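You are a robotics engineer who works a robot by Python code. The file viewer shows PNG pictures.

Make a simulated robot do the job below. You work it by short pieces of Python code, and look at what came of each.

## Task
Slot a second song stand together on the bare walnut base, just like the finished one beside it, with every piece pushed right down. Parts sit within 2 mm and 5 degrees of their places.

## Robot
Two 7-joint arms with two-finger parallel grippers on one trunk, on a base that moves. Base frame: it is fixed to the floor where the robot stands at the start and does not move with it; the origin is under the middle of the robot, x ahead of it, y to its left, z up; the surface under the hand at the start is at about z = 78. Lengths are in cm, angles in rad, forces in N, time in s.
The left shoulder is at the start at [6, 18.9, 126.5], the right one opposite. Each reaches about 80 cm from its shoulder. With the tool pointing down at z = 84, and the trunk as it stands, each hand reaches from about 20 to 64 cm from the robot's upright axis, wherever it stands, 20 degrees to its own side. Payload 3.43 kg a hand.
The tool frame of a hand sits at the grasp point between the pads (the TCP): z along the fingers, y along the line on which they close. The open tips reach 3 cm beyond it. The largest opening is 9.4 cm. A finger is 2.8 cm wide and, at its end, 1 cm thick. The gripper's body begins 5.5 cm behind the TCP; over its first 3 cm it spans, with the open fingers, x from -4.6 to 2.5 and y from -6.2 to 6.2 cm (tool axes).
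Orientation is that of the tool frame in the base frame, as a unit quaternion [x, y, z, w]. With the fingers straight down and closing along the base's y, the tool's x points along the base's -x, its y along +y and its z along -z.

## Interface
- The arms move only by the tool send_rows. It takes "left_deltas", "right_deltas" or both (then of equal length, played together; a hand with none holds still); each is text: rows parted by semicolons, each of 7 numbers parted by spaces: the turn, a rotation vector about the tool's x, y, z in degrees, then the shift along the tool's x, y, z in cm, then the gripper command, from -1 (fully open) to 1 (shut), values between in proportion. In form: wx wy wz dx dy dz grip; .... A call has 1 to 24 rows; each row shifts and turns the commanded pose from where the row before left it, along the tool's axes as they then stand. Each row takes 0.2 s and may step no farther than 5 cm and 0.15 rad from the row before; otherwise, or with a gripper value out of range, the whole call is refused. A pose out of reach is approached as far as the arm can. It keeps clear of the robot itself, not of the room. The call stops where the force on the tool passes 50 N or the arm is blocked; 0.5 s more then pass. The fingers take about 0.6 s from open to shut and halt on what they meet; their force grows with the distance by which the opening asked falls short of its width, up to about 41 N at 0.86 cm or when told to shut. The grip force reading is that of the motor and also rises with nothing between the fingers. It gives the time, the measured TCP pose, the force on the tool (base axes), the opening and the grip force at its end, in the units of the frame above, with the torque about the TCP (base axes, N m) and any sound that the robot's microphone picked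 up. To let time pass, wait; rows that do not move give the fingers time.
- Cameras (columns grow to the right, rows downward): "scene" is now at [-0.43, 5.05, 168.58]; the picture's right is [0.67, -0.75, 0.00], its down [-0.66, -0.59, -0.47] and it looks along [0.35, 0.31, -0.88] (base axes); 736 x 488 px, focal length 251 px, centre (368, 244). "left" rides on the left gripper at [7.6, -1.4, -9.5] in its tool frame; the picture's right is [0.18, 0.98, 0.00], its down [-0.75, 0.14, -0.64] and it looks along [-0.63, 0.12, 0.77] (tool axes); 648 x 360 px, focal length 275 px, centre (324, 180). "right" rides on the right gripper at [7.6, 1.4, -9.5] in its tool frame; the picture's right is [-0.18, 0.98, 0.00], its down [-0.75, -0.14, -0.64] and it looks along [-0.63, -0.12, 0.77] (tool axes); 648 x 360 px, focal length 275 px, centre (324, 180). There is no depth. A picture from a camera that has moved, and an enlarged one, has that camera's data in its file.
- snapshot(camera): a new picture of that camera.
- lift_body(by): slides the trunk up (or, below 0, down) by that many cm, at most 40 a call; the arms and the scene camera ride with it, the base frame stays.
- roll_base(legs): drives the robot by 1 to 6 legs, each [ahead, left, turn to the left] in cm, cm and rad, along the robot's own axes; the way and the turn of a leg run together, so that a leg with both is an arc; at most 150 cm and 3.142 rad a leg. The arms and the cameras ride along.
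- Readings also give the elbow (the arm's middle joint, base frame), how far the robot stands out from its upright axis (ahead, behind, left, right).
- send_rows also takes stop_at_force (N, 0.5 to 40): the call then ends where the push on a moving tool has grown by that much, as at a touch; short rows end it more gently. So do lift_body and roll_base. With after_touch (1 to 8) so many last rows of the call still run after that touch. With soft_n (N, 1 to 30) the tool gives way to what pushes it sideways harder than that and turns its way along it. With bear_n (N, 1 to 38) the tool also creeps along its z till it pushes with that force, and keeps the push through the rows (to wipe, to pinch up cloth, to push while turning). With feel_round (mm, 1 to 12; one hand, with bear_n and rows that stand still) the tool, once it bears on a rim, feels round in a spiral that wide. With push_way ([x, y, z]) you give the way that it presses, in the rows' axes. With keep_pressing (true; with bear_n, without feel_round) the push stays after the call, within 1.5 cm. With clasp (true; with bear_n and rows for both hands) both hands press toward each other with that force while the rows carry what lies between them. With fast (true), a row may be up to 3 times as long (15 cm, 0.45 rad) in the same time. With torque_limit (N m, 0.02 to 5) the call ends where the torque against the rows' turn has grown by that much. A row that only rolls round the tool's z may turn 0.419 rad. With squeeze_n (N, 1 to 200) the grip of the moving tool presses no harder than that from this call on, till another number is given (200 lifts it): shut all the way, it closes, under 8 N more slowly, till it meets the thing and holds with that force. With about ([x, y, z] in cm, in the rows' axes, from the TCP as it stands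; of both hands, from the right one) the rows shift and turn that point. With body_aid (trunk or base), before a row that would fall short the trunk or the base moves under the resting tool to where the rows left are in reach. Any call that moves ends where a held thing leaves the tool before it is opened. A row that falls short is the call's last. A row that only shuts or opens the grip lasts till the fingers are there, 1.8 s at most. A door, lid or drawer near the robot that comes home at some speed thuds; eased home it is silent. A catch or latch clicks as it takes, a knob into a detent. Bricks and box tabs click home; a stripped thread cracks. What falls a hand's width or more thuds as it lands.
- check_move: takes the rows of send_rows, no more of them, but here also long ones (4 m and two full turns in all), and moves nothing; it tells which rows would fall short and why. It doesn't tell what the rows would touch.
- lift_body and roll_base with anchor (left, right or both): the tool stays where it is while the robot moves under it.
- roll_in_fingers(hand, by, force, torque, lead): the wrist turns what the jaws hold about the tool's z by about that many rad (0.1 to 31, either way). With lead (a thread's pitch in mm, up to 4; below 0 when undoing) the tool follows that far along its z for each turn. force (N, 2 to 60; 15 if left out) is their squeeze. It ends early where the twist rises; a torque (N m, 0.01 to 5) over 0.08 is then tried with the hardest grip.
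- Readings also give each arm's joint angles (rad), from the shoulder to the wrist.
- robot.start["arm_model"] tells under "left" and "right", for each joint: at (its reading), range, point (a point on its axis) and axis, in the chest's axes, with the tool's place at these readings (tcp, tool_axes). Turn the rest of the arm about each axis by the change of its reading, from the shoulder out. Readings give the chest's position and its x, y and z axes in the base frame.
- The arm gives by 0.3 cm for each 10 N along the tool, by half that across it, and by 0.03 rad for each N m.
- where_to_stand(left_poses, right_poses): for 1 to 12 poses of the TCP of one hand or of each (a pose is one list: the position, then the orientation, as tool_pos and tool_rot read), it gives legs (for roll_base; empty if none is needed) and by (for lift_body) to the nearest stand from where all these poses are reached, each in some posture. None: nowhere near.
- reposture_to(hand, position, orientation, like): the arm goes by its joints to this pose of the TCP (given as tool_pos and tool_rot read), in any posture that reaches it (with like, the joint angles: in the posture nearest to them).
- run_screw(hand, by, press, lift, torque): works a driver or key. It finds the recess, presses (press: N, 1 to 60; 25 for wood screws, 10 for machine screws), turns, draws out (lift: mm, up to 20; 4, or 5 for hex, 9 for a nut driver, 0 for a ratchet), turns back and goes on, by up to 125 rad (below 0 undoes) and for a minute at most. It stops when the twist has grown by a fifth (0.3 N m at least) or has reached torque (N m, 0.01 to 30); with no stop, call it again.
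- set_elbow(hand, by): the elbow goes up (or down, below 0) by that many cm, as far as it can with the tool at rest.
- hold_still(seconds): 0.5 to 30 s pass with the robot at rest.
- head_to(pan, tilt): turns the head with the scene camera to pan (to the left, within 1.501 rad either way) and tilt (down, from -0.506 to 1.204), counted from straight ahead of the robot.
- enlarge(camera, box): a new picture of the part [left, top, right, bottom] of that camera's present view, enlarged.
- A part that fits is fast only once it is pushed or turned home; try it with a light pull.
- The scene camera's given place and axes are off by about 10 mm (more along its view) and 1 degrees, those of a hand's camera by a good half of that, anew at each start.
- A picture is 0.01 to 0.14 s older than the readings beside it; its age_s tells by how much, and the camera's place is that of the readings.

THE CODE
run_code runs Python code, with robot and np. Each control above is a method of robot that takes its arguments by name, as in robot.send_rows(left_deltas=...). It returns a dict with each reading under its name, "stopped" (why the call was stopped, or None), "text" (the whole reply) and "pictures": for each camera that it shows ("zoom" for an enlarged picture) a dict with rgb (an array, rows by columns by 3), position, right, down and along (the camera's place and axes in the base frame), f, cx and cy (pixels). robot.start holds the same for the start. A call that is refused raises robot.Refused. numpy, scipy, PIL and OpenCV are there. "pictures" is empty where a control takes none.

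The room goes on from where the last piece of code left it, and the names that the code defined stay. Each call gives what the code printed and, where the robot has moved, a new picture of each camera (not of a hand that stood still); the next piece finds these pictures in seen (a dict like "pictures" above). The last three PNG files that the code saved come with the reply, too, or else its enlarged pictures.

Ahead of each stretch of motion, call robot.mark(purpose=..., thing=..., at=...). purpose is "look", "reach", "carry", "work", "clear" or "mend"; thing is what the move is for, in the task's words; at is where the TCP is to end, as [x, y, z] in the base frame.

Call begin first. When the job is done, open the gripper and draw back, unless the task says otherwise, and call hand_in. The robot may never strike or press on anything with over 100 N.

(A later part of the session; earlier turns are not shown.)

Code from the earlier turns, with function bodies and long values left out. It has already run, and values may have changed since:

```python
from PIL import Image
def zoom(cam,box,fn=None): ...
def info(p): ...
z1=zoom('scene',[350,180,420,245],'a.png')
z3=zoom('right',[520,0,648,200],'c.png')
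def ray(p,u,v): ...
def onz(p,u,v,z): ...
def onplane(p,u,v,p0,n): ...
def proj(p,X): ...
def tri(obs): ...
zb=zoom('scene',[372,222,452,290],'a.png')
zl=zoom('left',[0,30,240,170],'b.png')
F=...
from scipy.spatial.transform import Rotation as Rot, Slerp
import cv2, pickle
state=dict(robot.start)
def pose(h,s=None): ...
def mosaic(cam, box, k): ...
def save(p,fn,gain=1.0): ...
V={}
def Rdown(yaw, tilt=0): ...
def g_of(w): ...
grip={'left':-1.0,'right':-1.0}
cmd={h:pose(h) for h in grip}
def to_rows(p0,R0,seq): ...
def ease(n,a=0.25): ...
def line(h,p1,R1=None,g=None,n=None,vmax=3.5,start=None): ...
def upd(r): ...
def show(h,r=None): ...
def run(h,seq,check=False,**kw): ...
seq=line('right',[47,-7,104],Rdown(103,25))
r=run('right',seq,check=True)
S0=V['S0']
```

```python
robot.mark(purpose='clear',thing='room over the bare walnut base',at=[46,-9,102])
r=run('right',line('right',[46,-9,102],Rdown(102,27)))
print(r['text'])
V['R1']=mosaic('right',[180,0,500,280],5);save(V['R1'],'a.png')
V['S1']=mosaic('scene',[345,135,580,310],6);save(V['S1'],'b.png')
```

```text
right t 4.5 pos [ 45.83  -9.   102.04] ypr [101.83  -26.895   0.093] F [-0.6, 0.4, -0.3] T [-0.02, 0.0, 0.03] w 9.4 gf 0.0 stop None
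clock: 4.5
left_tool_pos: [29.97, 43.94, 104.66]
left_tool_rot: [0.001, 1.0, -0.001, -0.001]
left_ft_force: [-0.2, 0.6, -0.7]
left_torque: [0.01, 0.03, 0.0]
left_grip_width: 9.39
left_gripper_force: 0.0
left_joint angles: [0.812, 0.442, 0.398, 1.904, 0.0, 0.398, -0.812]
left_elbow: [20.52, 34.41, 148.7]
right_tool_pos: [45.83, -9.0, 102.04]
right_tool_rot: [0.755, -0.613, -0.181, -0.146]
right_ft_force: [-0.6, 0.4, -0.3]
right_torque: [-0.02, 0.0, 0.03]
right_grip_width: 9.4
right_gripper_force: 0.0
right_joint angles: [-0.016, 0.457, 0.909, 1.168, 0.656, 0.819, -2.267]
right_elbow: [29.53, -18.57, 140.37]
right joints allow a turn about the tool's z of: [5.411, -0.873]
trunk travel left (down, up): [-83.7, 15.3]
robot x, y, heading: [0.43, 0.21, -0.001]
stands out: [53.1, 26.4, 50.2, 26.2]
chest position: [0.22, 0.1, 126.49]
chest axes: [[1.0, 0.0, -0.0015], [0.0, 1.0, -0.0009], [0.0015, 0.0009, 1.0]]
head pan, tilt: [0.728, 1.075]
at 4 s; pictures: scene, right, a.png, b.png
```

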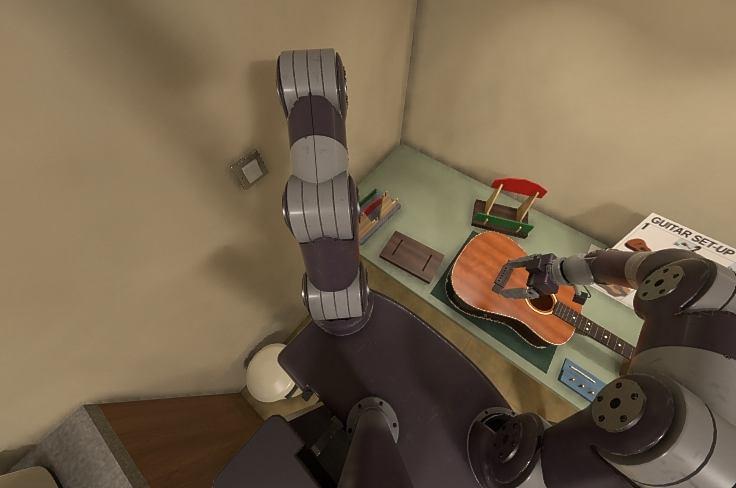

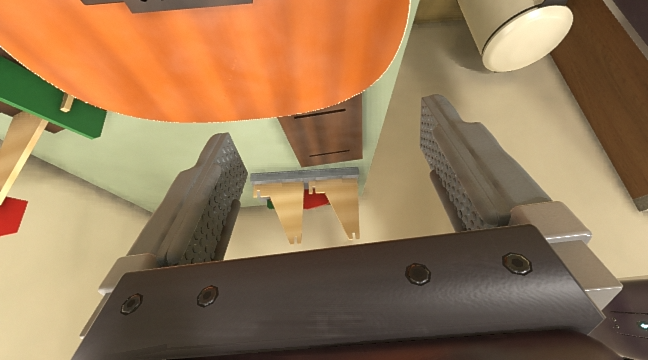

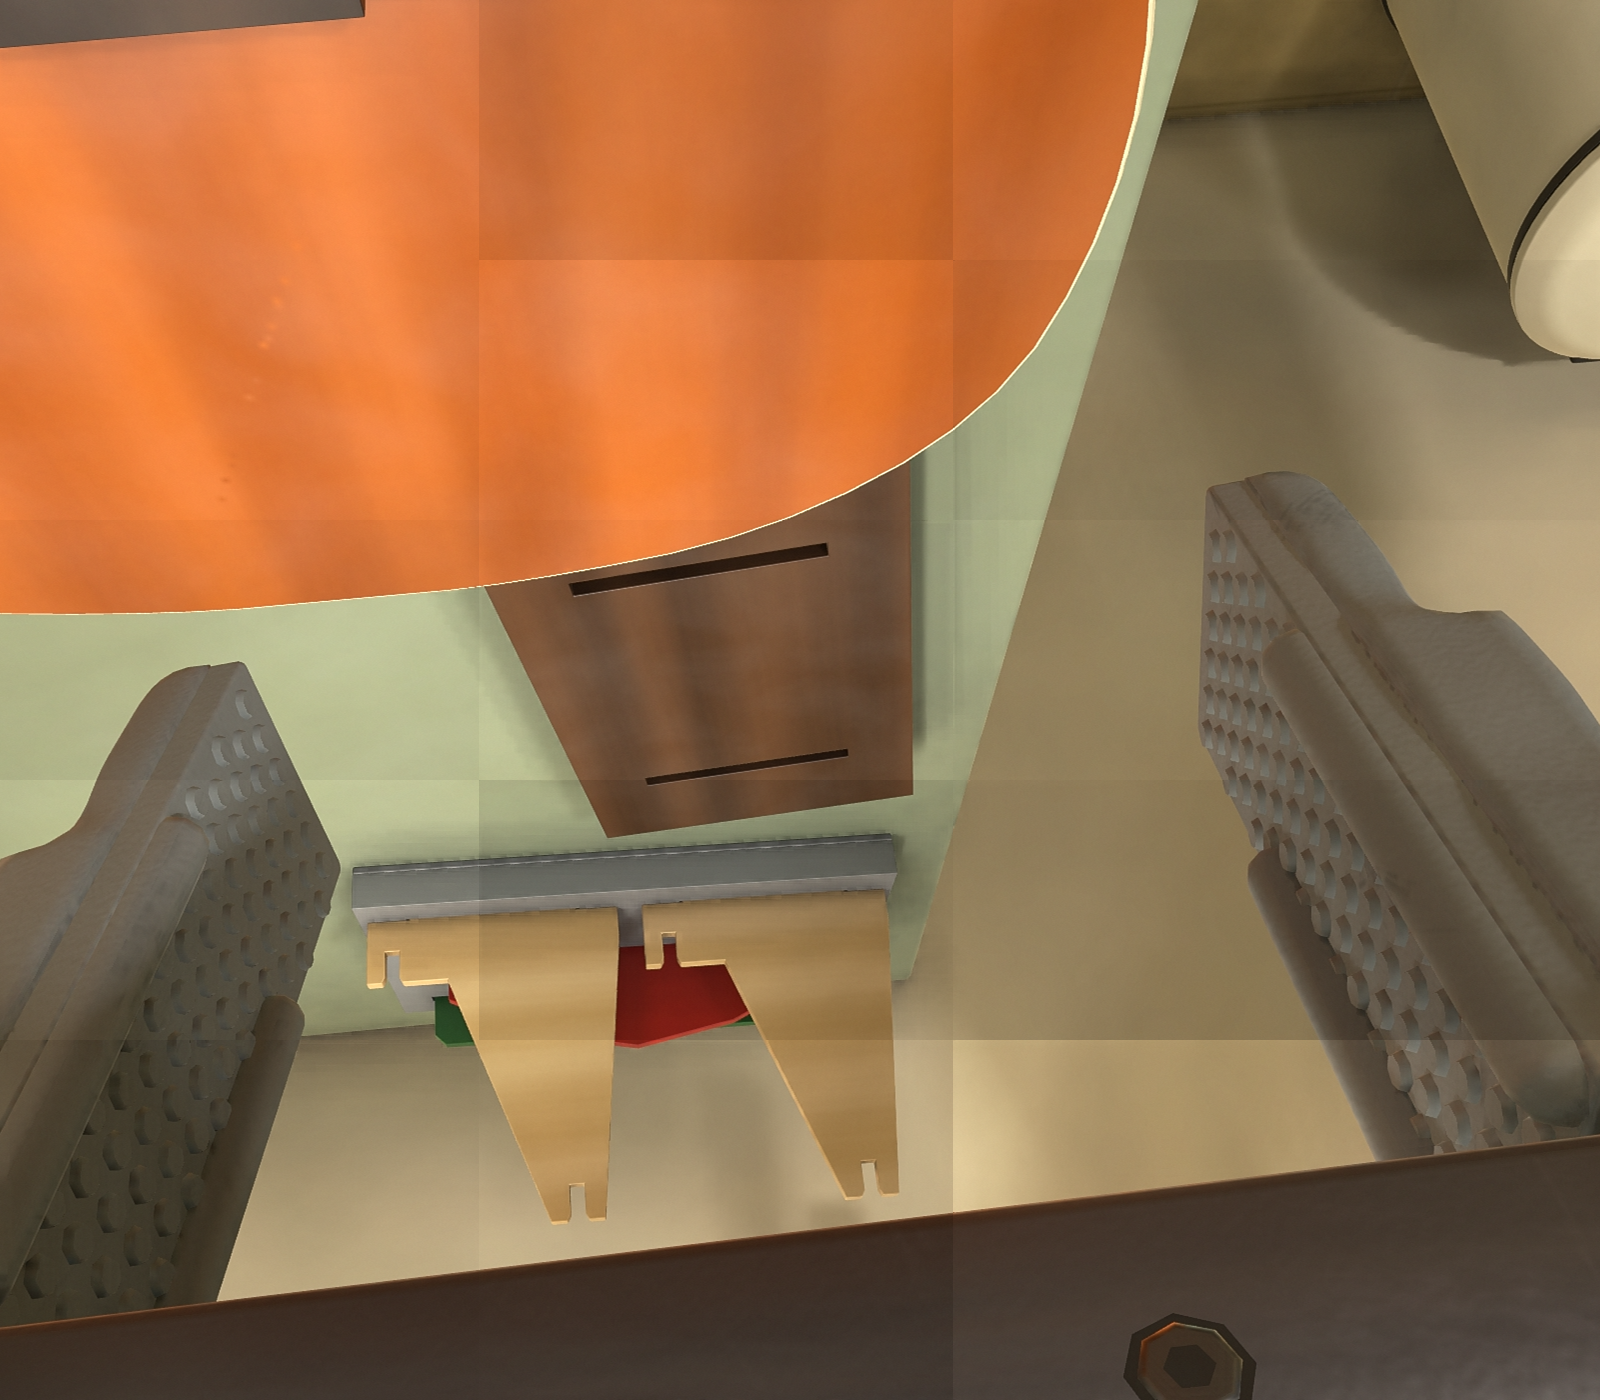

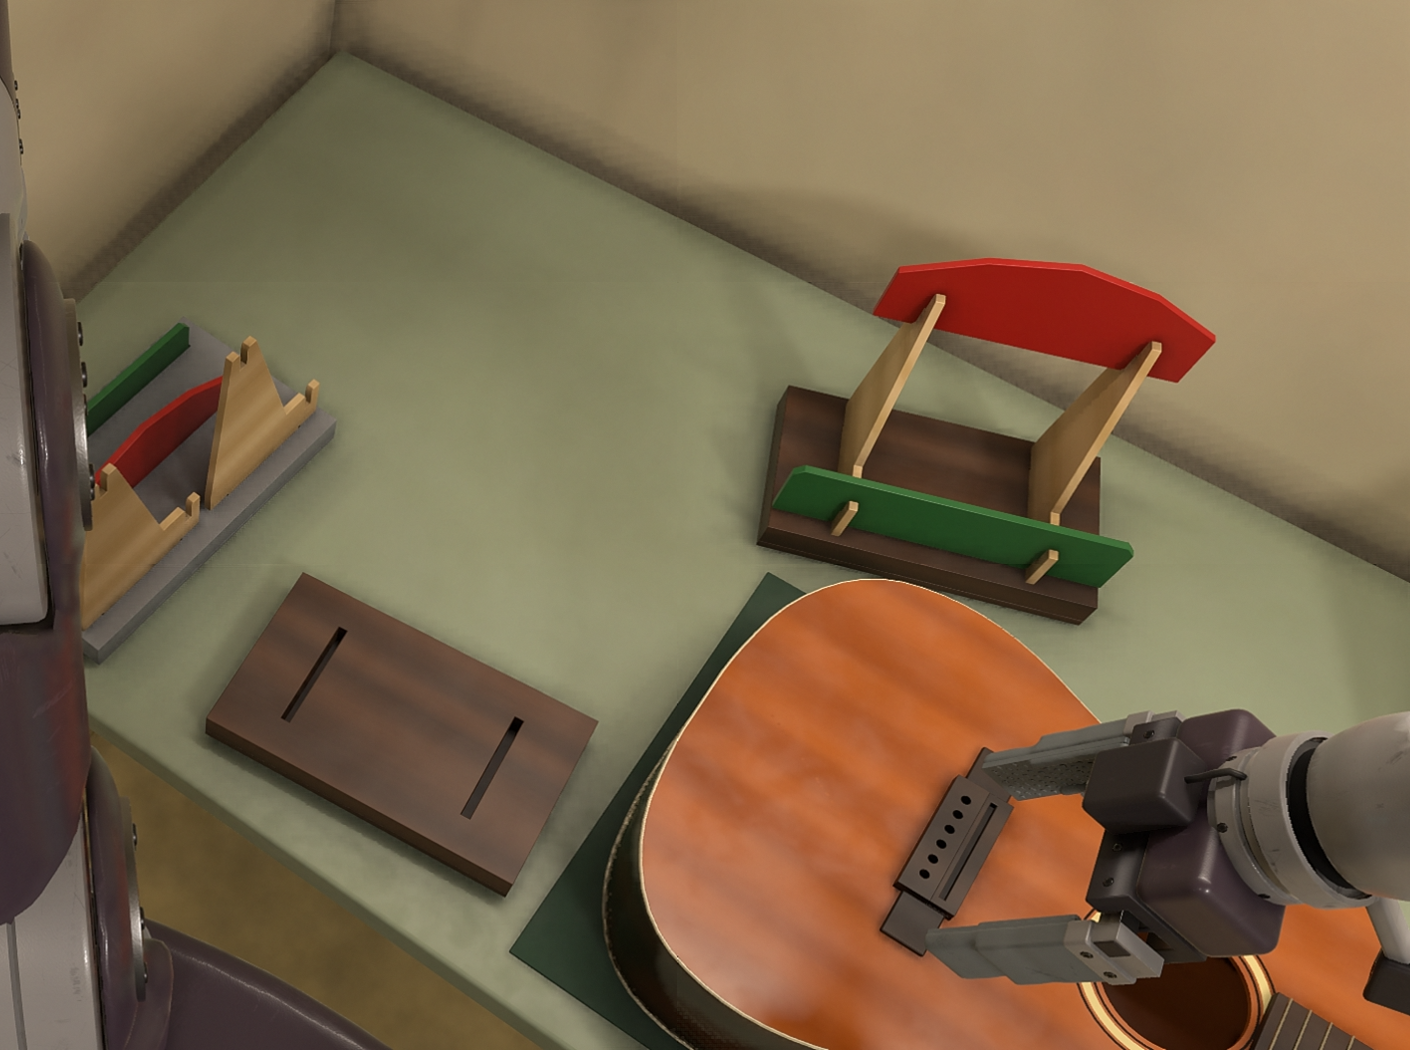

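```python
V['Sm']=zoom('scene',[465,172,555,242],'a.png')
V['R1z']=mosaic('right',[240,155,370,255],10);save(V['R1z'],'b.png')
V['R1m']=mosaic('right',[0,40,130,250],5);save(V['R1m'],'c.png')
for k in V: print(k,{a:b for a,b in info(V[k]).items() if a!='state'})
```

```text
L0 {'position': [22.45, 42.71, 114.04], 'right': [-0.1837, 0.983, -0.001], 'down': [0.7556, 0.1418, 0.6395], 'along': [0.6288, 0.1168, -0.7687], 'f': 825.0, 'cx': 972.0, 'cy': 540.0, 'age_s': 0.034, 'cam': 'left'}
R0 {'position': [27.05, 7.05, 113.23], 'right': [0.1853, 0.9827, -0.0018], 'down': [0.7542, -0.1411, 0.6413], 'along': [0.6299, -0.1202, -0.7673], 'f': 825.0, 'cx': 972.0, 'cy': 540.0, 'age_s': 0.05, 'cam': 'right'}
S0 {'position': [-0.43, 5.05, 168.58], 'right': [0.6652, -0.7467, 0.0004], 'down': [-0.6576, -0.5861, -0.4734], 'along': [0.3537, 0.3146, -0.8808], 'f': 1504.1999999999998, 'cx': 138.0, 'cy': 654.0, 'age_s': 0.024, 'cam': 'scene'}
R1 {'position': [46.81, -20.01, 107.03], 'right': [-0.9956, -0.0405, 0.0849], 'down': [0.0615, 0.4017, 0.9138], 'along': [-0.0711, 0.9149, -0.3974], 'f': 1375.0, 'cx': 720.0, 'cy': 900.0, 'age_s': 0.044, 'cam': 'right'}
S1 {'position': [-0.37, 4.93, 168.59], 'right': [0.6652, -0.7467, -0.0004], 'down': [-0.6578, -0.5857, -0.4736], 'along': [0.3534, 0.3152, -0.8808], 'f': 1504.1999999999998, 'cx': 138.0, 'cy': 654.0, 'age_s': 0.017, 'cam': 'scene'}
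Sm {'position': [-0.37, 4.93, 168.59], 'right': [0.6652, -0.7467, -0.0004], 'down': [-0.6578, -0.5857, -0.4736], 'along': [0.3534, 0.3152, -0.8808], 'f': 1748.0, 'cx': -621.9, 'cy': 501.9, 'age_s': 0.017}
R1z {'position': [46.81, -20.01, 107.03], 'right': [-0.9956, -0.0405, 0.0849], 'down': [0.0615, 0.4017, 0.9138], 'along': [-0.0711, 0.9149, -0.3974], 'f': 2750.0, 'cx': 840.0, 'cy': 250.0, 'age_s': 0.044, 'cam': 'right'}
R1m {'position': [46.81, -20.01, 107.03], 'right': [-0.9956, -0.0405, 0.0849], 'down': [0.0615, 0.4017, 0.9138], 'along': [-0.0711, 0.9149, -0.3974], 'f': 1375.0, 'cx': 1620.0, 'cy': 700.0, 'age_s': 0.044, 'cam': 'right'}
at 4 s; pictures: a.png, b.png, c.png
```

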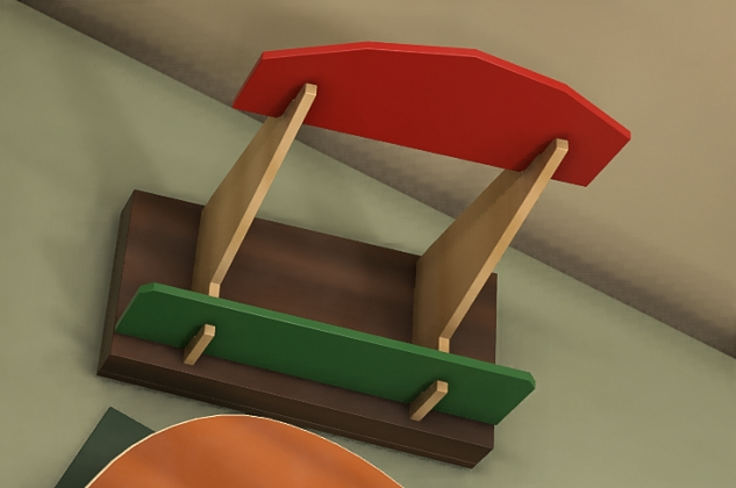

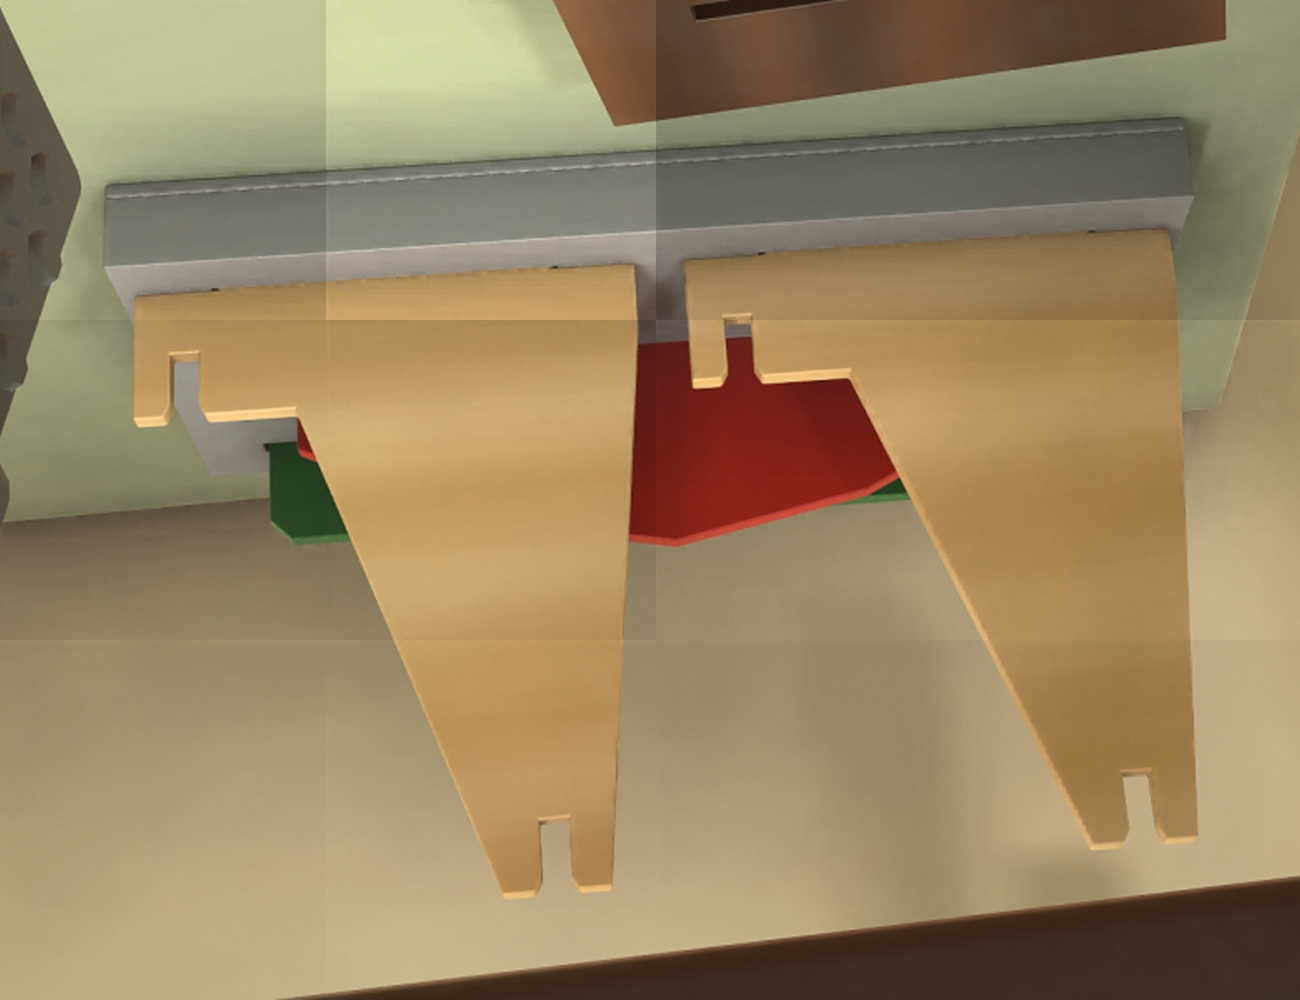

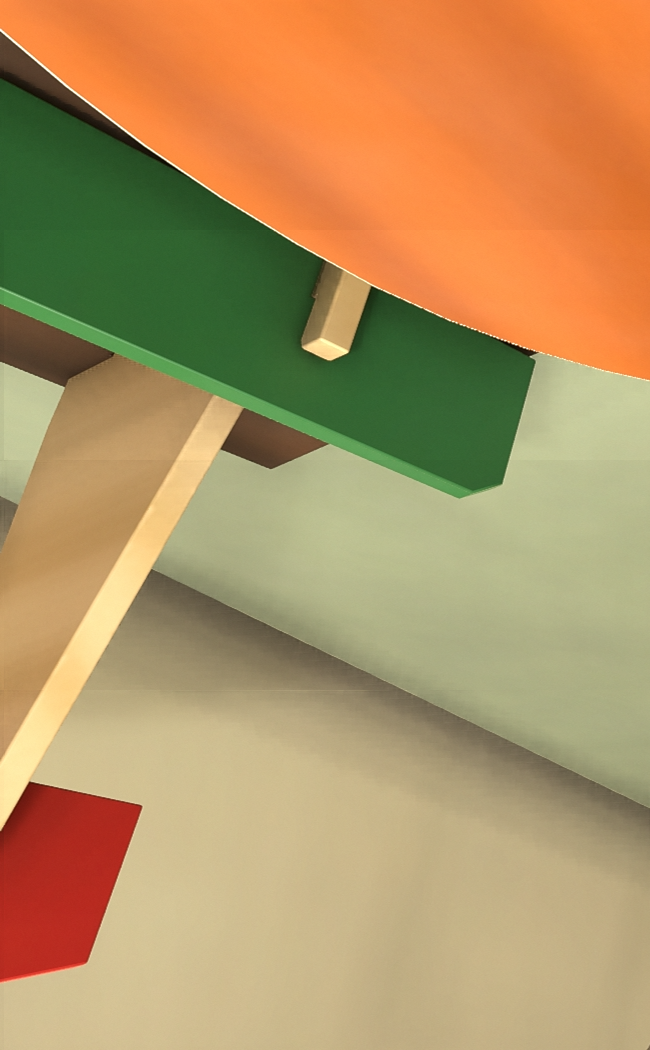

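```python
from scipy.optimize import least_squares
V['z1']=z1;V['zb']=zb
CAM={'L0':'left','R0':'right','S0':'scene','S1':'scene','R1':'right','R1z':'right','R1m':'right','z1':'scene','zb':'scene','Sm':'scene'}
GRP={'L0':'L0','R0':'R0','S0':'S0','z1':'S0','zb':'S0','S1':'S1','Sm':'S1','R1':'R1','R1z':'R1','R1m':'R1'}
PR={} # name:(mean,sigma)
for c,(st,sr) in {'left':(0.5,0.012),'right':(0.5,0.012),'scene':(1.2,0.02)}.items():
    for i in range(3): PR[f'{c}_t{i}']=(0,st);PR[f'{c}_r{i}']=(0,sr)
def addgrp(g,st=0.03,sr=0.0008):
    for i in range(3): PR[f'{g}_t{i}']=(0,st);PR[f'{g}_r{i}']=(0,sr)
for g in set(GRP.values()): addgrp(g)
PR.update(bx=(43,5),by=(21,5),bp=(0.17,0.2),bz=(80,2),ba=(6.5,1),bb=(11,1),s=(6.5,1),sx0=(-4,1),sx1=(4,1),sw=(0.65,0.3),tz=(78,0.5),
 rx=(46,5),ry=(46,5),rp=(0,0.2),rz=(80,2),ra=(13,2),rb=(7,2),ys=(-5,2),xa=(-6.5,2),xb=(6.5,2),th=(0.6,0.2),
 hl=(6,1),H=(14,2),u2=(5,2),u5=(2.5,2),un=(4,2),hn=(12.5,2),nw=(0.65,.2),u6=(-2,2),h=(3,1),ul=(-4.8,1),hl2=(1.5,1),
 fx=(1.2,0.5),fz=(3,0.1),fy=(4.7,0.1),scx=(2.5,0.3),scz=(-6.5,1),scy1=(2,1),scy2=(4,1))
def camfix(k,P):
    p=V[k];A=np.array([p['right'],p['down'],p['along']]).T
    U,_,Wt=np.linalg.svd(A);A=U@Wt
    c=CAM[k];g=GRP.get(k)
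    t=np.array([P[f'{c}_t{i}']+P.get(f'{g}_t{i}',0) for i in range(3)]);r=np.array([P[f'{c}_r{i}']+P.get(f'{g}_r{i}',0) for i in range(3)])
    B=A@Rot.from_rotvec(r).as_matrix()
    q=dict(p);q.update(position=p['position']+A@t,right=B[:,0],down=B[:,1],along=B[:,2]);return q
def fr(x0,y0,ps,x,y,z): return np.array([x0+np.cos(ps)*x-np.sin(ps)*y,y0+np.sin(ps)*x+np.cos(ps)*y,z])
def B_(P,x,y,z=0): return fr(P['bx'],P['by'],P['bp'],x,y,P['bz']+z)
def K_(P,x,y,z=0): return fr(P['rx'],P['ry'],P['rp'],x,y,P['rz']+z)
bc=lambda i,j,lo=0:(lambda P:B_(P,i*P['ba'],j*P['bb'],(P['tz']-P['bz'])*lo))
sc=lambda j,i,k:(lambda P:B_(P,P['sx1'] if i>0 else P['sx0'],j*P['s']+k*P['sw']/2))
rc=lambda i,j,lo=0:(lambda P:K_(P,i*P['ra'],j*P['rb'],(P['tz']-P['rz'])*lo))
def prof(P,n):
    return {'P0':(-P['hl'],0),'P1':(P['hl'],0),'P2':(P['u2'],P['H']),'P5':(P['u5'],P['H']),'Nb':(P['un']+P['nw']/2,P['hn']),'Nf':(P['un']-P['nw']/2,P['hn']),
     'P6':(P['u6'],P['h']),'Li':(P['ul']+P['nw']/2,P['hl2']),'Lo':(P['ul']-P['nw']/2,P['hl2']),'P9':(-P['hl'],P['h'])}[n]
def sp(w,n,side=-1):
    def f(P):
        u,z=prof(P,n);return K_(P,P['x'+w]-u,P['ys']+side*P['th']/2+z*P.get('lean'+w,0),z)
    return f
PR.update(leana=(0,0.01),leanb=(0,0.01))
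def toolpt(k,h,fn):
    p,R=pose(h,V[k]['state']);return lambda P:p+R.apply(fn(P))
OBS=[]
def ob(k,f,u,v,s=1.0,n=''): OBS.append((k,f,u,v,s,n))
for f,u,v in [(bc(1,1),251,61),(bc(-1,1),135,236),(bc(-1,-1),501,433),(bc(-1,-1,1),493,449),(bc(-1,1,1),135,253),(sc(1,1,1),295,126),(sc(1,1,-1),304,130),(sc(1,-1,-1),234,240),(sc(1,-1,1),225,235),(sc(-1,1,1),505,233),(sc(-1,1,-1),516,238),(sc(-1,-1,-1),450,356),(sc(-1,-1,1),440,350)]: ob('zb',f,u,v)
for f,u,v in [(bc(1,1),303,572.5),(bc(-1,1),206,719),(bc(-1,-1),512,884),(bc(1,-1),598,721),(rc(1,-1),336,418),(rc(-1,-1),101,647),(rc(1,1),188,318)]: ob('S1',f,u,v)
for f,u,v in [(bc(-1,-1),54,171),(bc(-1,1),626,180),(bc(1,-1),239,457),(bc(-1,1,1),642,164),(bc(-1,-1,1),101,156),(sc(-1,-1,-1),199,239.5),(sc(-1,-1,1),214,240),(sc(-1,1,-1),300,412),(sc(-1,1,1),313,412.5),(sc(1,-1,-1),522,245),(sc(1,-1,1),538,245),
  (rc(-1,-1),858,201),(rc(-1,1),1210,269),(rc(1,-1),812,641),(rc(1,1),1057,673),(sp('a','P2',-1),854,453),(sp('a','P2',1),875,456),(sp('a','P5',-1),847,519),(sp('a','P5',1),867,522),(sp('a','P1',-1),897,220),(sp('a','P1',1),911,222)]: ob('L0',f,u,v,1.2)
for f,u,v in [(bc(-1,-1),1093,196),(bc(1,-1),1168,462),(bc(1,1),1687,307),(bc(-1,-1,1),1088,178),(sc(-1,-1,-1),1214,220),(sc(-1,-1,1),1232,214),(sc(-1,1,-1),1246,391),(sc(1,-1,-1),1583,87),(sc(1,-1,1),1605,80),(sc(1,1,-1),1565,293),(sc(1,1,1),1583,288),(rc(1,-1),1735,505),(rc(1,-1,1),1708,482),(sp('b','P0'),1779,495),(sp('b','P9'),1829,535)]: ob('R0',f,u,v,1.2)
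for f,u,v in [(bc(1,1),608,838),(bc(-1,1),913,794.5),(sc(-1,1,-1),569,584),(sc(-1,1,1),574,597),(sc(-1,-1,-1),828,543),(sc(-1,-1,1),829,556),(sc(1,1,-1),645,778),(sc(1,1,1),648,785.5),(sc(1,-1,-1),848,748.5),(sc(1,-1,1),848.5,756)]: ob('R1',f,u,v)
for f,u,v in [(rc(1,-1),105,267),(rc(-1,-1),1194,196),(rc(1,-1,1),106,185),(rc(-1,-1,1),1183,117),(rc(1,1),212,475)]: ob('R1z',f,u,v,2)
for w,L in {'b':dict(P0=(135,297),P1=(634,264),P2=(612,884),Nb=(570,816),Nf=(538,818),P5=(502,892),P6=(296,407),Li=(199,351),Lo=(168,353),P9=(134,418)),
            'a':dict(P0=(684,261),P1=(1169,229),P2=(1197,836),Nb=(1152,769),Nf=(1121,771),P5=(1090,844),P6=(850,369),Li=(752,313),Lo=(723,315),P9=(692,379))}.items():
    for n,(u,v) in L.items(): ob('R1z',sp(w,n),u,v,1.5,w+n)
for w,n,sd,u,v in [('b','P1',-1,333,300),('b','P2',-1,360,114),('b','P5',-1,391,88),('b','P5',1,382,83),('b','P9',-1,469,141),('b','P6',-1,430,181),('a','P9',-1,319,283),('a','P6',-1,276,326),('a','P5',-1,215,246),('a','P0',-1,317,313)]: ob('z1',sp(w,n,sd),u,v,1.5,w+n)
ft=lambda i,j:(lambda P:[i*P['fx'],j*P['fy'],P['fz']])
scw=lambda j,n:(lambda P:[P['scx'],j*P['scy%d'%n],P['scz']])
for fn,u,v in [(ft(1,-1),695,309),(ft(-1,-1),704,433),(ft(1,1),1260,404),(ft(-1,1),1203,524)]: ob('L0',toolpt('L0','left',fn),u,v,3,'tip')
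for fn,u,v in [(ft(1,-1),684,397),(ft(-1,-1),744,520),(ft(1,1),1264,292),(ft(-1,1),1259,440)]: ob('R0',toolpt('R0','right',fn),u,v,3,'tip')
for fn,u,v in [(scw(-1,2),458,789),(scw(-1,1),736,817),(scw(1,1),1332,874),(scw(1,2),1547,895)]: ob('L0',toolpt('L0','left',fn),u,v,4,'screw')
for fn,u,v in [(scw(-1,2),395,912),(scw(-1,1),623,888),(scw(1,1),1253,822),(scw(1,2),1552,792)]: ob('R0',toolpt('R0','right',fn),u,v,4,'screw')
def free(n,X):
    for i in range(3): PR[f'{n}{i}']=(X[i],10)
    return lambda P:np.array([P[f'{n}{i}'] for i in range(3)])
f=free('g1_',[58,-8,86]);ob('S0',f,967,801);ob('R0',f,793,702.5)
f=free('g2_',[52,-9,86]);ob('S0',f,926,874);ob('R0',f,742.5,622)
f=free('mat_',[35,6,78]);ob('S0',f,511,951);ob('R0',f,1024,117,2);ob('L0',f,7,68,2)
f=free('mc_',[84,15,80]);ob('S1',f,789,386);ob('R1m',f,272,468,1.5)
f=free('mr_',[82,14,92]);ob('Sm',f,232,107,1.5);ob('R1m',f,142,805,8)
Pcur={}
def solve(verbose=True):
    global Pcur,COV,NAMES
    NAMES=list(PR);m=np.array([PR[n][0] for n in NAMES],float);s=np.array([PR[n][1] for n in NAMES],float)
    x0=np.array([(Pcur.get(n,PR[n][0])-PR[n][0])/PR[n][1] for n in NAMES])
    keys=sorted(set(o[0] for o in OBS));by={k:[o for o in OBS if o[0]==k] for k in keys}
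    def res(x):
        P=dict(zip(NAMES,m+s*x));out=[]
        for k in keys:
            c=camfix(k,P);X=np.array([o[1](P) for o in by[k]])
            e=(proj(c,X)-np.array([o[2:4] for o in by[k]]))/np.array([o[4] for o in by[k]])[:,None]
            e=e.ravel();out.append(np.sign(e)*np.sqrt(4*np.log1p(e*e/4)) if rob else e)
        return np.concatenate(out+[x])
    rob=False;r=least_squares(res,x0,method='lm',max_nfev=3000)
    rob=True;r=least_squares(res,r.x,method='lm',max_nfev=3000)
    Pcur=dict(zip(NAMES,m+s*r.x));COV=np.linalg.inv(r.jac.T@r.jac)*np.outer(s,s)
    print('cost',2*r.cost,'n',2*len(OBS))
    for k,f,u,v,sg,n in OBS:
        e=proj(camfix(k,Pcur),f(Pcur))-[u,v]
        if np.linalg.norm(e)>2.5*sg: print('  big',k,n,(u,v),e)
def pp(*ns):
    print('; '.join('%s %.3f±%.3f'%(n,Pcur[n],np.sqrt(COV[NAMES.index(n),NAMES.index(n)])) for n in ns))
solve();pp(*[n for n in NAMES if n[:2] not in GRP.values()])
```

```text
cost 106.8786847927003 n 256
  big S1  (101, 647) [-0.824  3.04 ]
  big S1  (188, 318) [-4.127 -0.736]
  big L0  (858, 201) [-4.831 -0.17 ]
  big L0 tip (704, 433) [-3.771 14.19 ]
left_t0 -0.272±0.043; left_r0 0.002±0.002; left_t1 0.021±0.071; left_r1 0.005±0.002; left_t2 -0.242±0.097; left_r2 -0.001±0.002; right_t0 -0.186±0.040; right_r0 -0.003±0.001; right_t1 0.092±0.072; right_r1 0.003±0.001; right_t2 0.142±0.088; right_r2 0.004±0.001; scene_t0 0.154±0.280; scene_r0 0.012±0.003; scene_t1 0.462±0.298; scene_r1 -0.011±0.003; scene_t2 -0.634±0.184; scene_r2 0.003±0.002; bx 42.654±0.044; by 21.470±0.033; bp 0.174±0.001; bz 80.790±0.087; ba 6.545±0.018; bb 10.934±0.020; s 6.486±0.014; sx0 -4.017±0.021; sx1 4.057±0.022; sw 0.641±0.020; tz 78.422±0.099; rx 46.426±0.066; ry 47.305±0.062; rp 0.002±0.002; rz 80.489±0.098; ra 12.896±0.029; rb 7.450±0.032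; ys -5.352±0.040; xa -6.571±0.026; xb 6.593±0.026; th 0.561±0.029; hl 5.962±0.017; H 14.858±0.036; u2 4.585±0.028; u5 2.198±0.028; un 3.410±0.025; hn 13.285±0.034; nw 0.712±0.025; u6 -2.190±0.028; h 3.099±0.025; ul -4.790±0.025; hl2 1.499±0.026; fx 1.356±0.024; fz 2.980±0.095; fy 4.782±0.033; scx 2.373±0.087; scz -6.397±0.105; scy1 2.185±0.040; scy2 3.984±0.070; leana 0.001±0.003; leanb -0.001±0.004; g1_0 56.679±0.190; g1_1 -7.523±0.092; g1_2 87.756±0.207; g2_0 51.002±0.168; g2_1 -7.915±0.095; g2_2 87.729±0.207; mat_0 35.445±0.060; mat_1 7.356±0.057; mat_2 78.328±0.132; mc_0 83.557±0.155; mc_1 16.683±0.131; mc_2 80.838±0.137; mr_0 81.134±0.238; mr_1 13.976±0.127; mr_2 92.643±0.222
at 4 s; pictures: none, as the robot has not moved
```

```python
def line(h,p1,R1=None,g=None,n=None,vmax=3.5,start=None,a=0.25):
    p0,R0=start or cmd[h];p1=np.array(p1,float);R1=R0 if R1 is None else R1
    g=grip[h] if g is None else g
    w=(R0.inv()*R1).as_rotvec()
    if n is None: n=int(max(2,np.ceil(np.linalg.norm(p1-p0)/vmax/(1-a)),np.ceil(np.linalg.norm(w)/0.14/(1-a))))
    return [(p0+(p1-p0)*s,R0*Rot.from_rotvec(w*s),g) for s in ease(n,a)]
UG,ZG=2.2,10.5
ga=K_(Pcur,Pcur['xa']-UG,Pcur['ys'],ZG);print(ga)
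p0=cmd['left'][0];p1=ga+[0,0,9.5]
seq=[(p0+(p1-p0)*s,Rdown(180.1*s),g_of(4.0)) for s in ease(24,0.11)]
c=run('left',seq,check=True);print(c['text'])
if c['text']=='every row is in reach':
    robot.mark(purpose='reach',thing='first wooden side piece',at=ga.round(1).tolist())
    r=run('left',seq);print(r['text'])
    V['L2']=mosaic('left',[120,0,648,330],3);save(V['L2'],'a.png',1.3)
    V['S2']=mosaic('scene',[330,150,470,300],6);save(V['S2'],'b.png')
```

```text
[37.663 41.94  90.989]
every row is in reach
left t 10.5 pos [ 37.51  41.79 100.54] ypr [-179.542    0.115    0.   ] F [0.0, -0.6, -0.1] T [-0.04, -0.03, 0.01] w 4.0 gf 0.1 stop None
clock: 10.5
left_tool_pos: [37.51, 41.79, 100.54]
left_tool_rot: [1.0, 0.004, 0.001, 0.0]
left_ft_force: [0.0, -0.6, -0.1]
left_torque: [-0.04, -0.03, 0.01]
left_grip_width: 4.0
left_gripper_force: 0.1
left_joint angles: [0.63, 0.625, 0.41, 1.691, 0.003, 0.412, 2.515]
left_elbow: [25.92, 33.3, 144.52]
right_tool_pos: [45.82, -9.01, 102.03]
right_tool_rot: [0.755, -0.613, -0.182, -0.147]
right_ft_force: [0.2, -1.1, -0.9]
right_torque: [0.0, 0.01, 0.0]
right_grip_width: 9.4
right_gripper_force: 0.1
right_joint angles: [-0.016, 0.456, 0.909, 1.168, 0.656, 0.819, -2.267]
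right_elbow: [29.21, -18.35, 140.4]
left joints allow a turn about the tool's z of: [5.411, -0.349]
trunk travel left (down, up): [-83.7, 15.3]
robot x, y, heading: [0.43, 0.21, -0.001]
stands out: [53.1, 26.4, 47.1, 26.2]
chest position: [0.25, 0.09, 126.49]
chest axes: [[1.0, 0.0, -0.0018], [0.0, 1.0, -0.0008], [0.0018, 0.0008, 1.0]]
head pan, tilt: [0.728, 1.075]
at 10 s; pictures: scene, left, a.png, b.png
```

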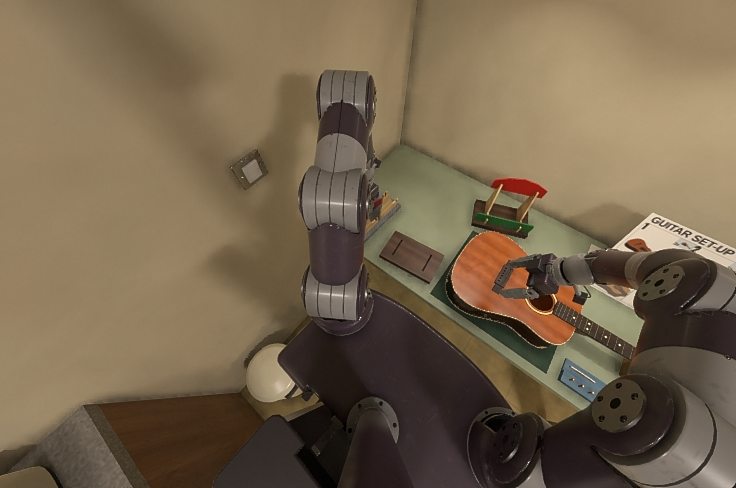

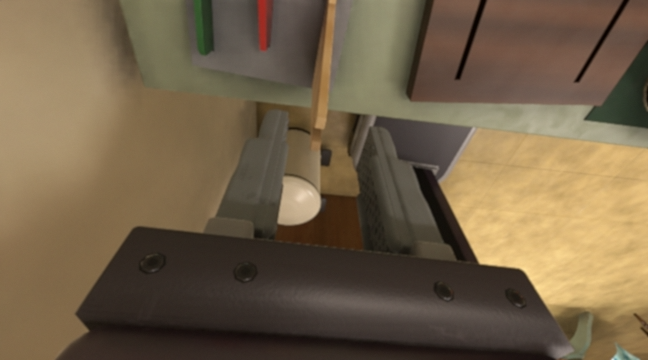

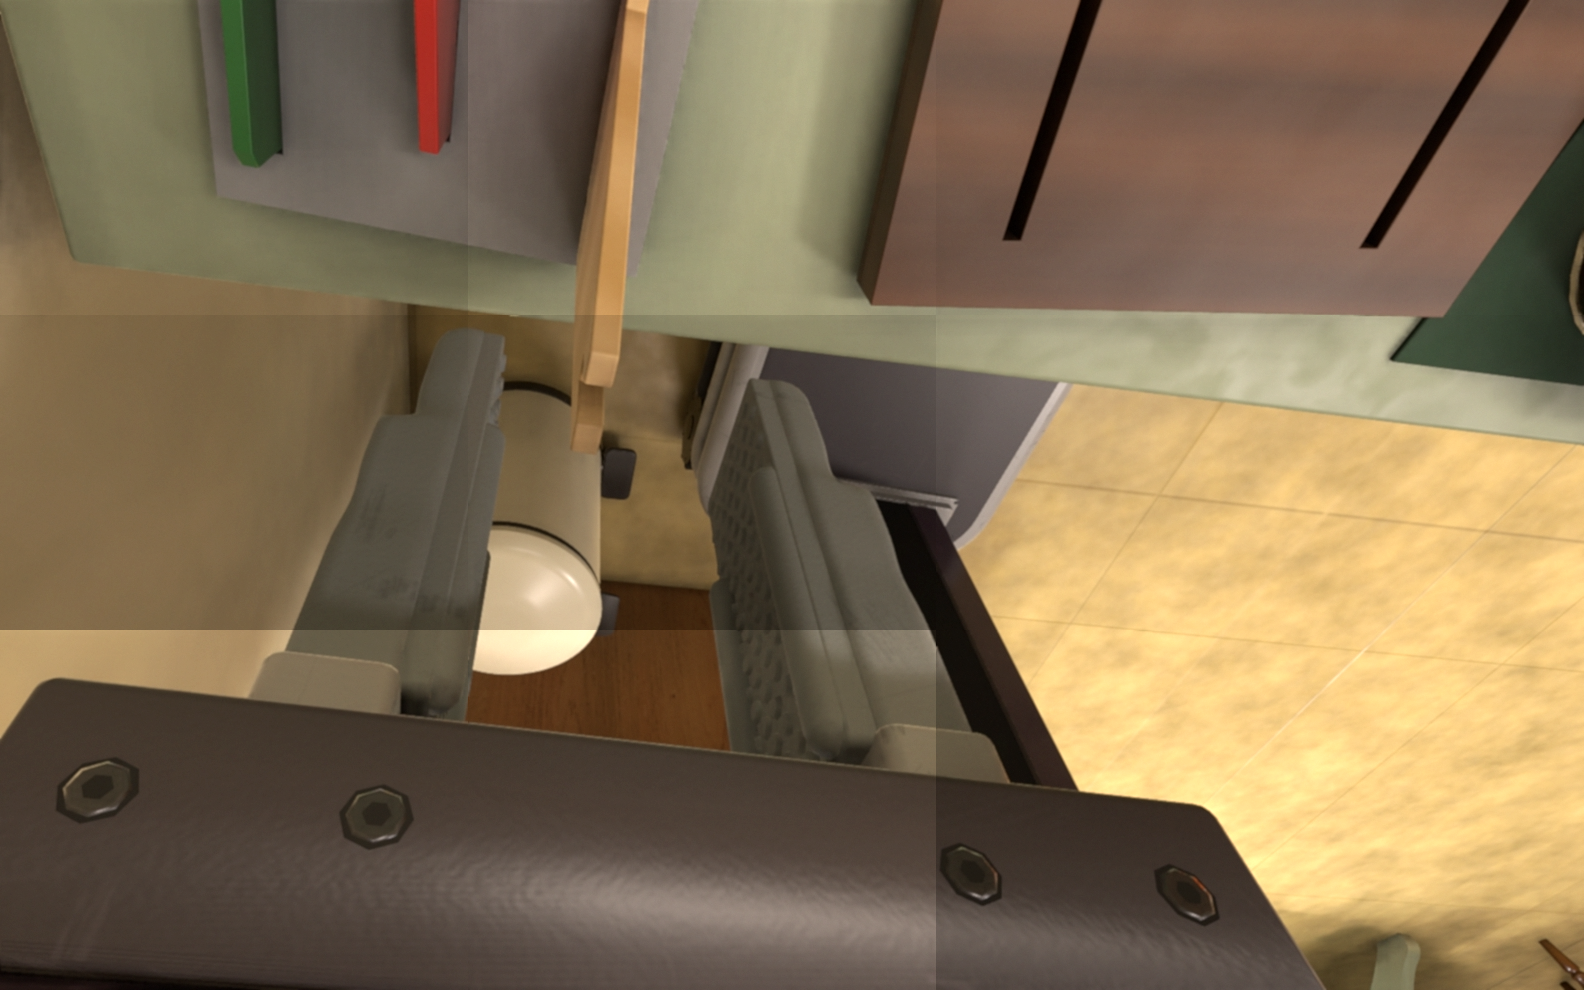

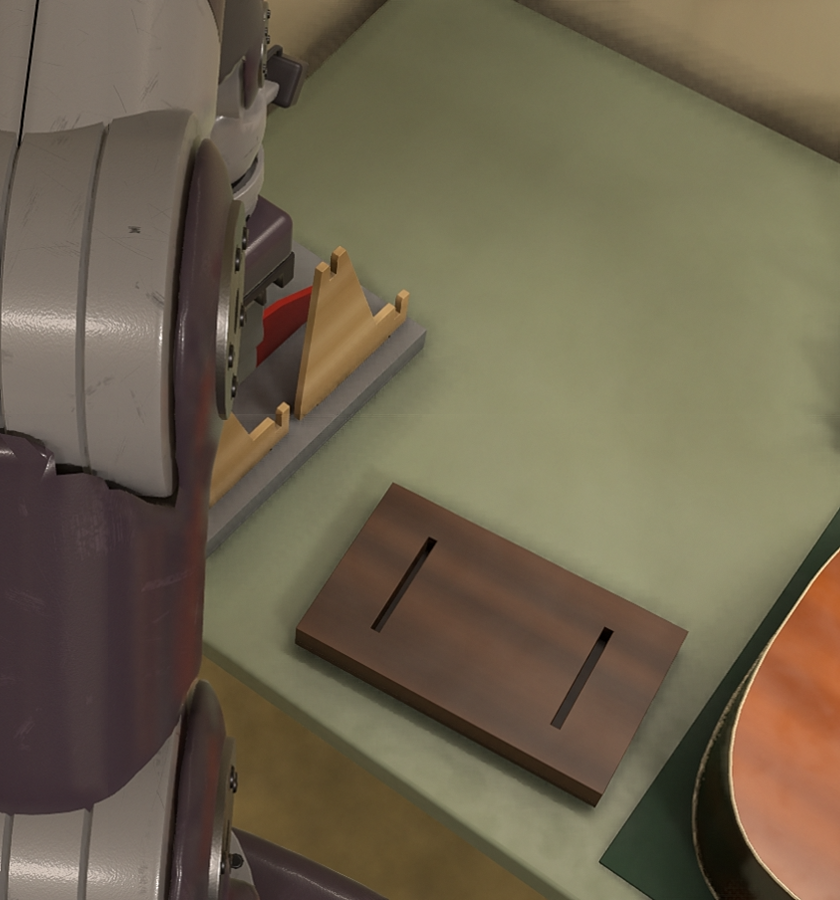

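```python
def newview(k,g=None):
    CAM[k]=V[k]['cam'];GRP[k]=g or k;addgrp(g or k)
newview('L2')
mat=lambda P:np.array([P['mat_0'],P['mat_1'],P['mat_2']])
new=[(bc(-1,1),873,304),(bc(-1,-1),1442,316),(bc(-1,1,1),858,280),(sc(1,-1,1),1003,240),(sc(1,-1,-1),1021,240),(sc(-1,-1,1),1359,248),(sc(-1,-1,-1),1377,248),(rc(-1,1),217,195),(rc(-1,-1),637,274),(mat,1391,359),
(sp('a','P5',1),591,352),(sp('a','P5',-1),618,356),(sp('a','P6',1),628,8),(sp('a','P6',-1),646,12)]
for f,u,v in new:
    print(proj(camfix('L2',Pcur),f(Pcur))-[u,v]);ob('L2',f,u,v,1.2)
for j,u,v in [(-1,503,338),(1,751,380)]:
    ob('L2',toolpt('L2','left',lambda P,j=j:[P['fx'],j*(P['fy']-2.7),P['fz']]),u,v,3,'tip')
OBS[:]=[o for o in OBS if (o[0],o[2],o[3]) not in [('L0',704,433),('L0',858,201),('S1',188,318)]]
solve();pp(*[n for n in NAMES if n[:2] not in GRP.values()][:60])
```

```text
[6.416 5.615]
[9.    3.266]
[6.39  4.453]
[7.179 4.598]
[6.946 4.92 ]
[8.584 3.075]
[8.118 3.393]
[15.306  9.821]
[11.41   9.025]
[7.259 2.063]
[13.571  9.832]
[14.242 10.663]
[7.807 9.553]
[ 9.718 10.104]
cost 123.1693922771783 n 282
  big S1  (101, 647) [-1.121  2.633]
  big L2  (637, 274) [2.886 2.136]
left_t0 -0.175±0.029; left_r0 0.001±0.001; left_t1 0.079±0.064; left_r1 0.007±0.001; left_t2 -0.256±0.081; left_r2 -0.001±0.001; right_t0 -0.197±0.036; right_r0 -0.002±0.001; right_t1 0.128±0.070; right_r1 0.001±0.001; right_t2 0.087±0.079; right_r2 0.005±0.001; scene_t0 -0.121±0.289; scene_r0 0.011±0.003; scene_t1 0.269±0.316; scene_r1 -0.008±0.003; scene_t2 -0.700±0.172; scene_r2 0.004±0.001; bx 42.721±0.029; by 21.493±0.026; bp 0.173±0.001; bz 80.734±0.082; ba 6.561±0.016; bb 10.950±0.017; s 6.496±0.011; sx0 -4.030±0.018; sx1 4.068±0.021; sw 0.644±0.018; tz 78.353±0.090; rx 46.557±0.034; ry 47.460±0.039; rp 0.000±0.002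; rz 80.403±0.089; ra 12.922±0.024; rb 7.518±0.027; ys -5.446±0.031; xa -6.605±0.025; xb 6.590±0.026; th 0.542±0.021; hl 5.980±0.016; H 14.901±0.029; u2 4.597±0.026; u5 2.205±0.024; un 3.415±0.024; hn 13.324±0.029; nw 0.713±0.025; u6 -2.208±0.024; h 3.113±0.025; ul -4.804±0.025; hl2 1.509±0.026; fx 1.365±0.022; fz 2.918±0.086; fy 4.797±0.024; scx 2.499±0.073; scz -6.533±0.101; scy1 2.132±0.032; scy2 3.887±0.054; leana 0.001±0.002; leanb -0.001±0.004; g1_0 56.677±0.188
at 10 s; pictures: none, as the robot has not moved
```

```python
ga=K_(Pcur,Pcur['xa']-UG,Pcur['ys'],ZG);print(ga)
cmd['left']=pose('left')
robot.mark(purpose='reach',thing='first wooden side piece',at=ga.round(1).tolist())
r=run('left',line('left',ga,Rdown(180.0),n=6))
V['L3']=mosaic('left',[120,0,648,330],3);save(V['L3'],'a.png',1.3)
V['R3']=mosaic('right',[240,155,390,255],6);save(V['R3'],'b.png')
```

```text
[37.753 42.013 90.903]
left t 12.0 pos [37.89 42.18 90.75] ypr [179.885  -0.114   0.115] F [0.1, 0.1, -0.2] T [0.03, 0.01, 0.0] w 4.0 gf 0.0 stop None
at 12 s; pictures: scene, left, a.png, b.png
```

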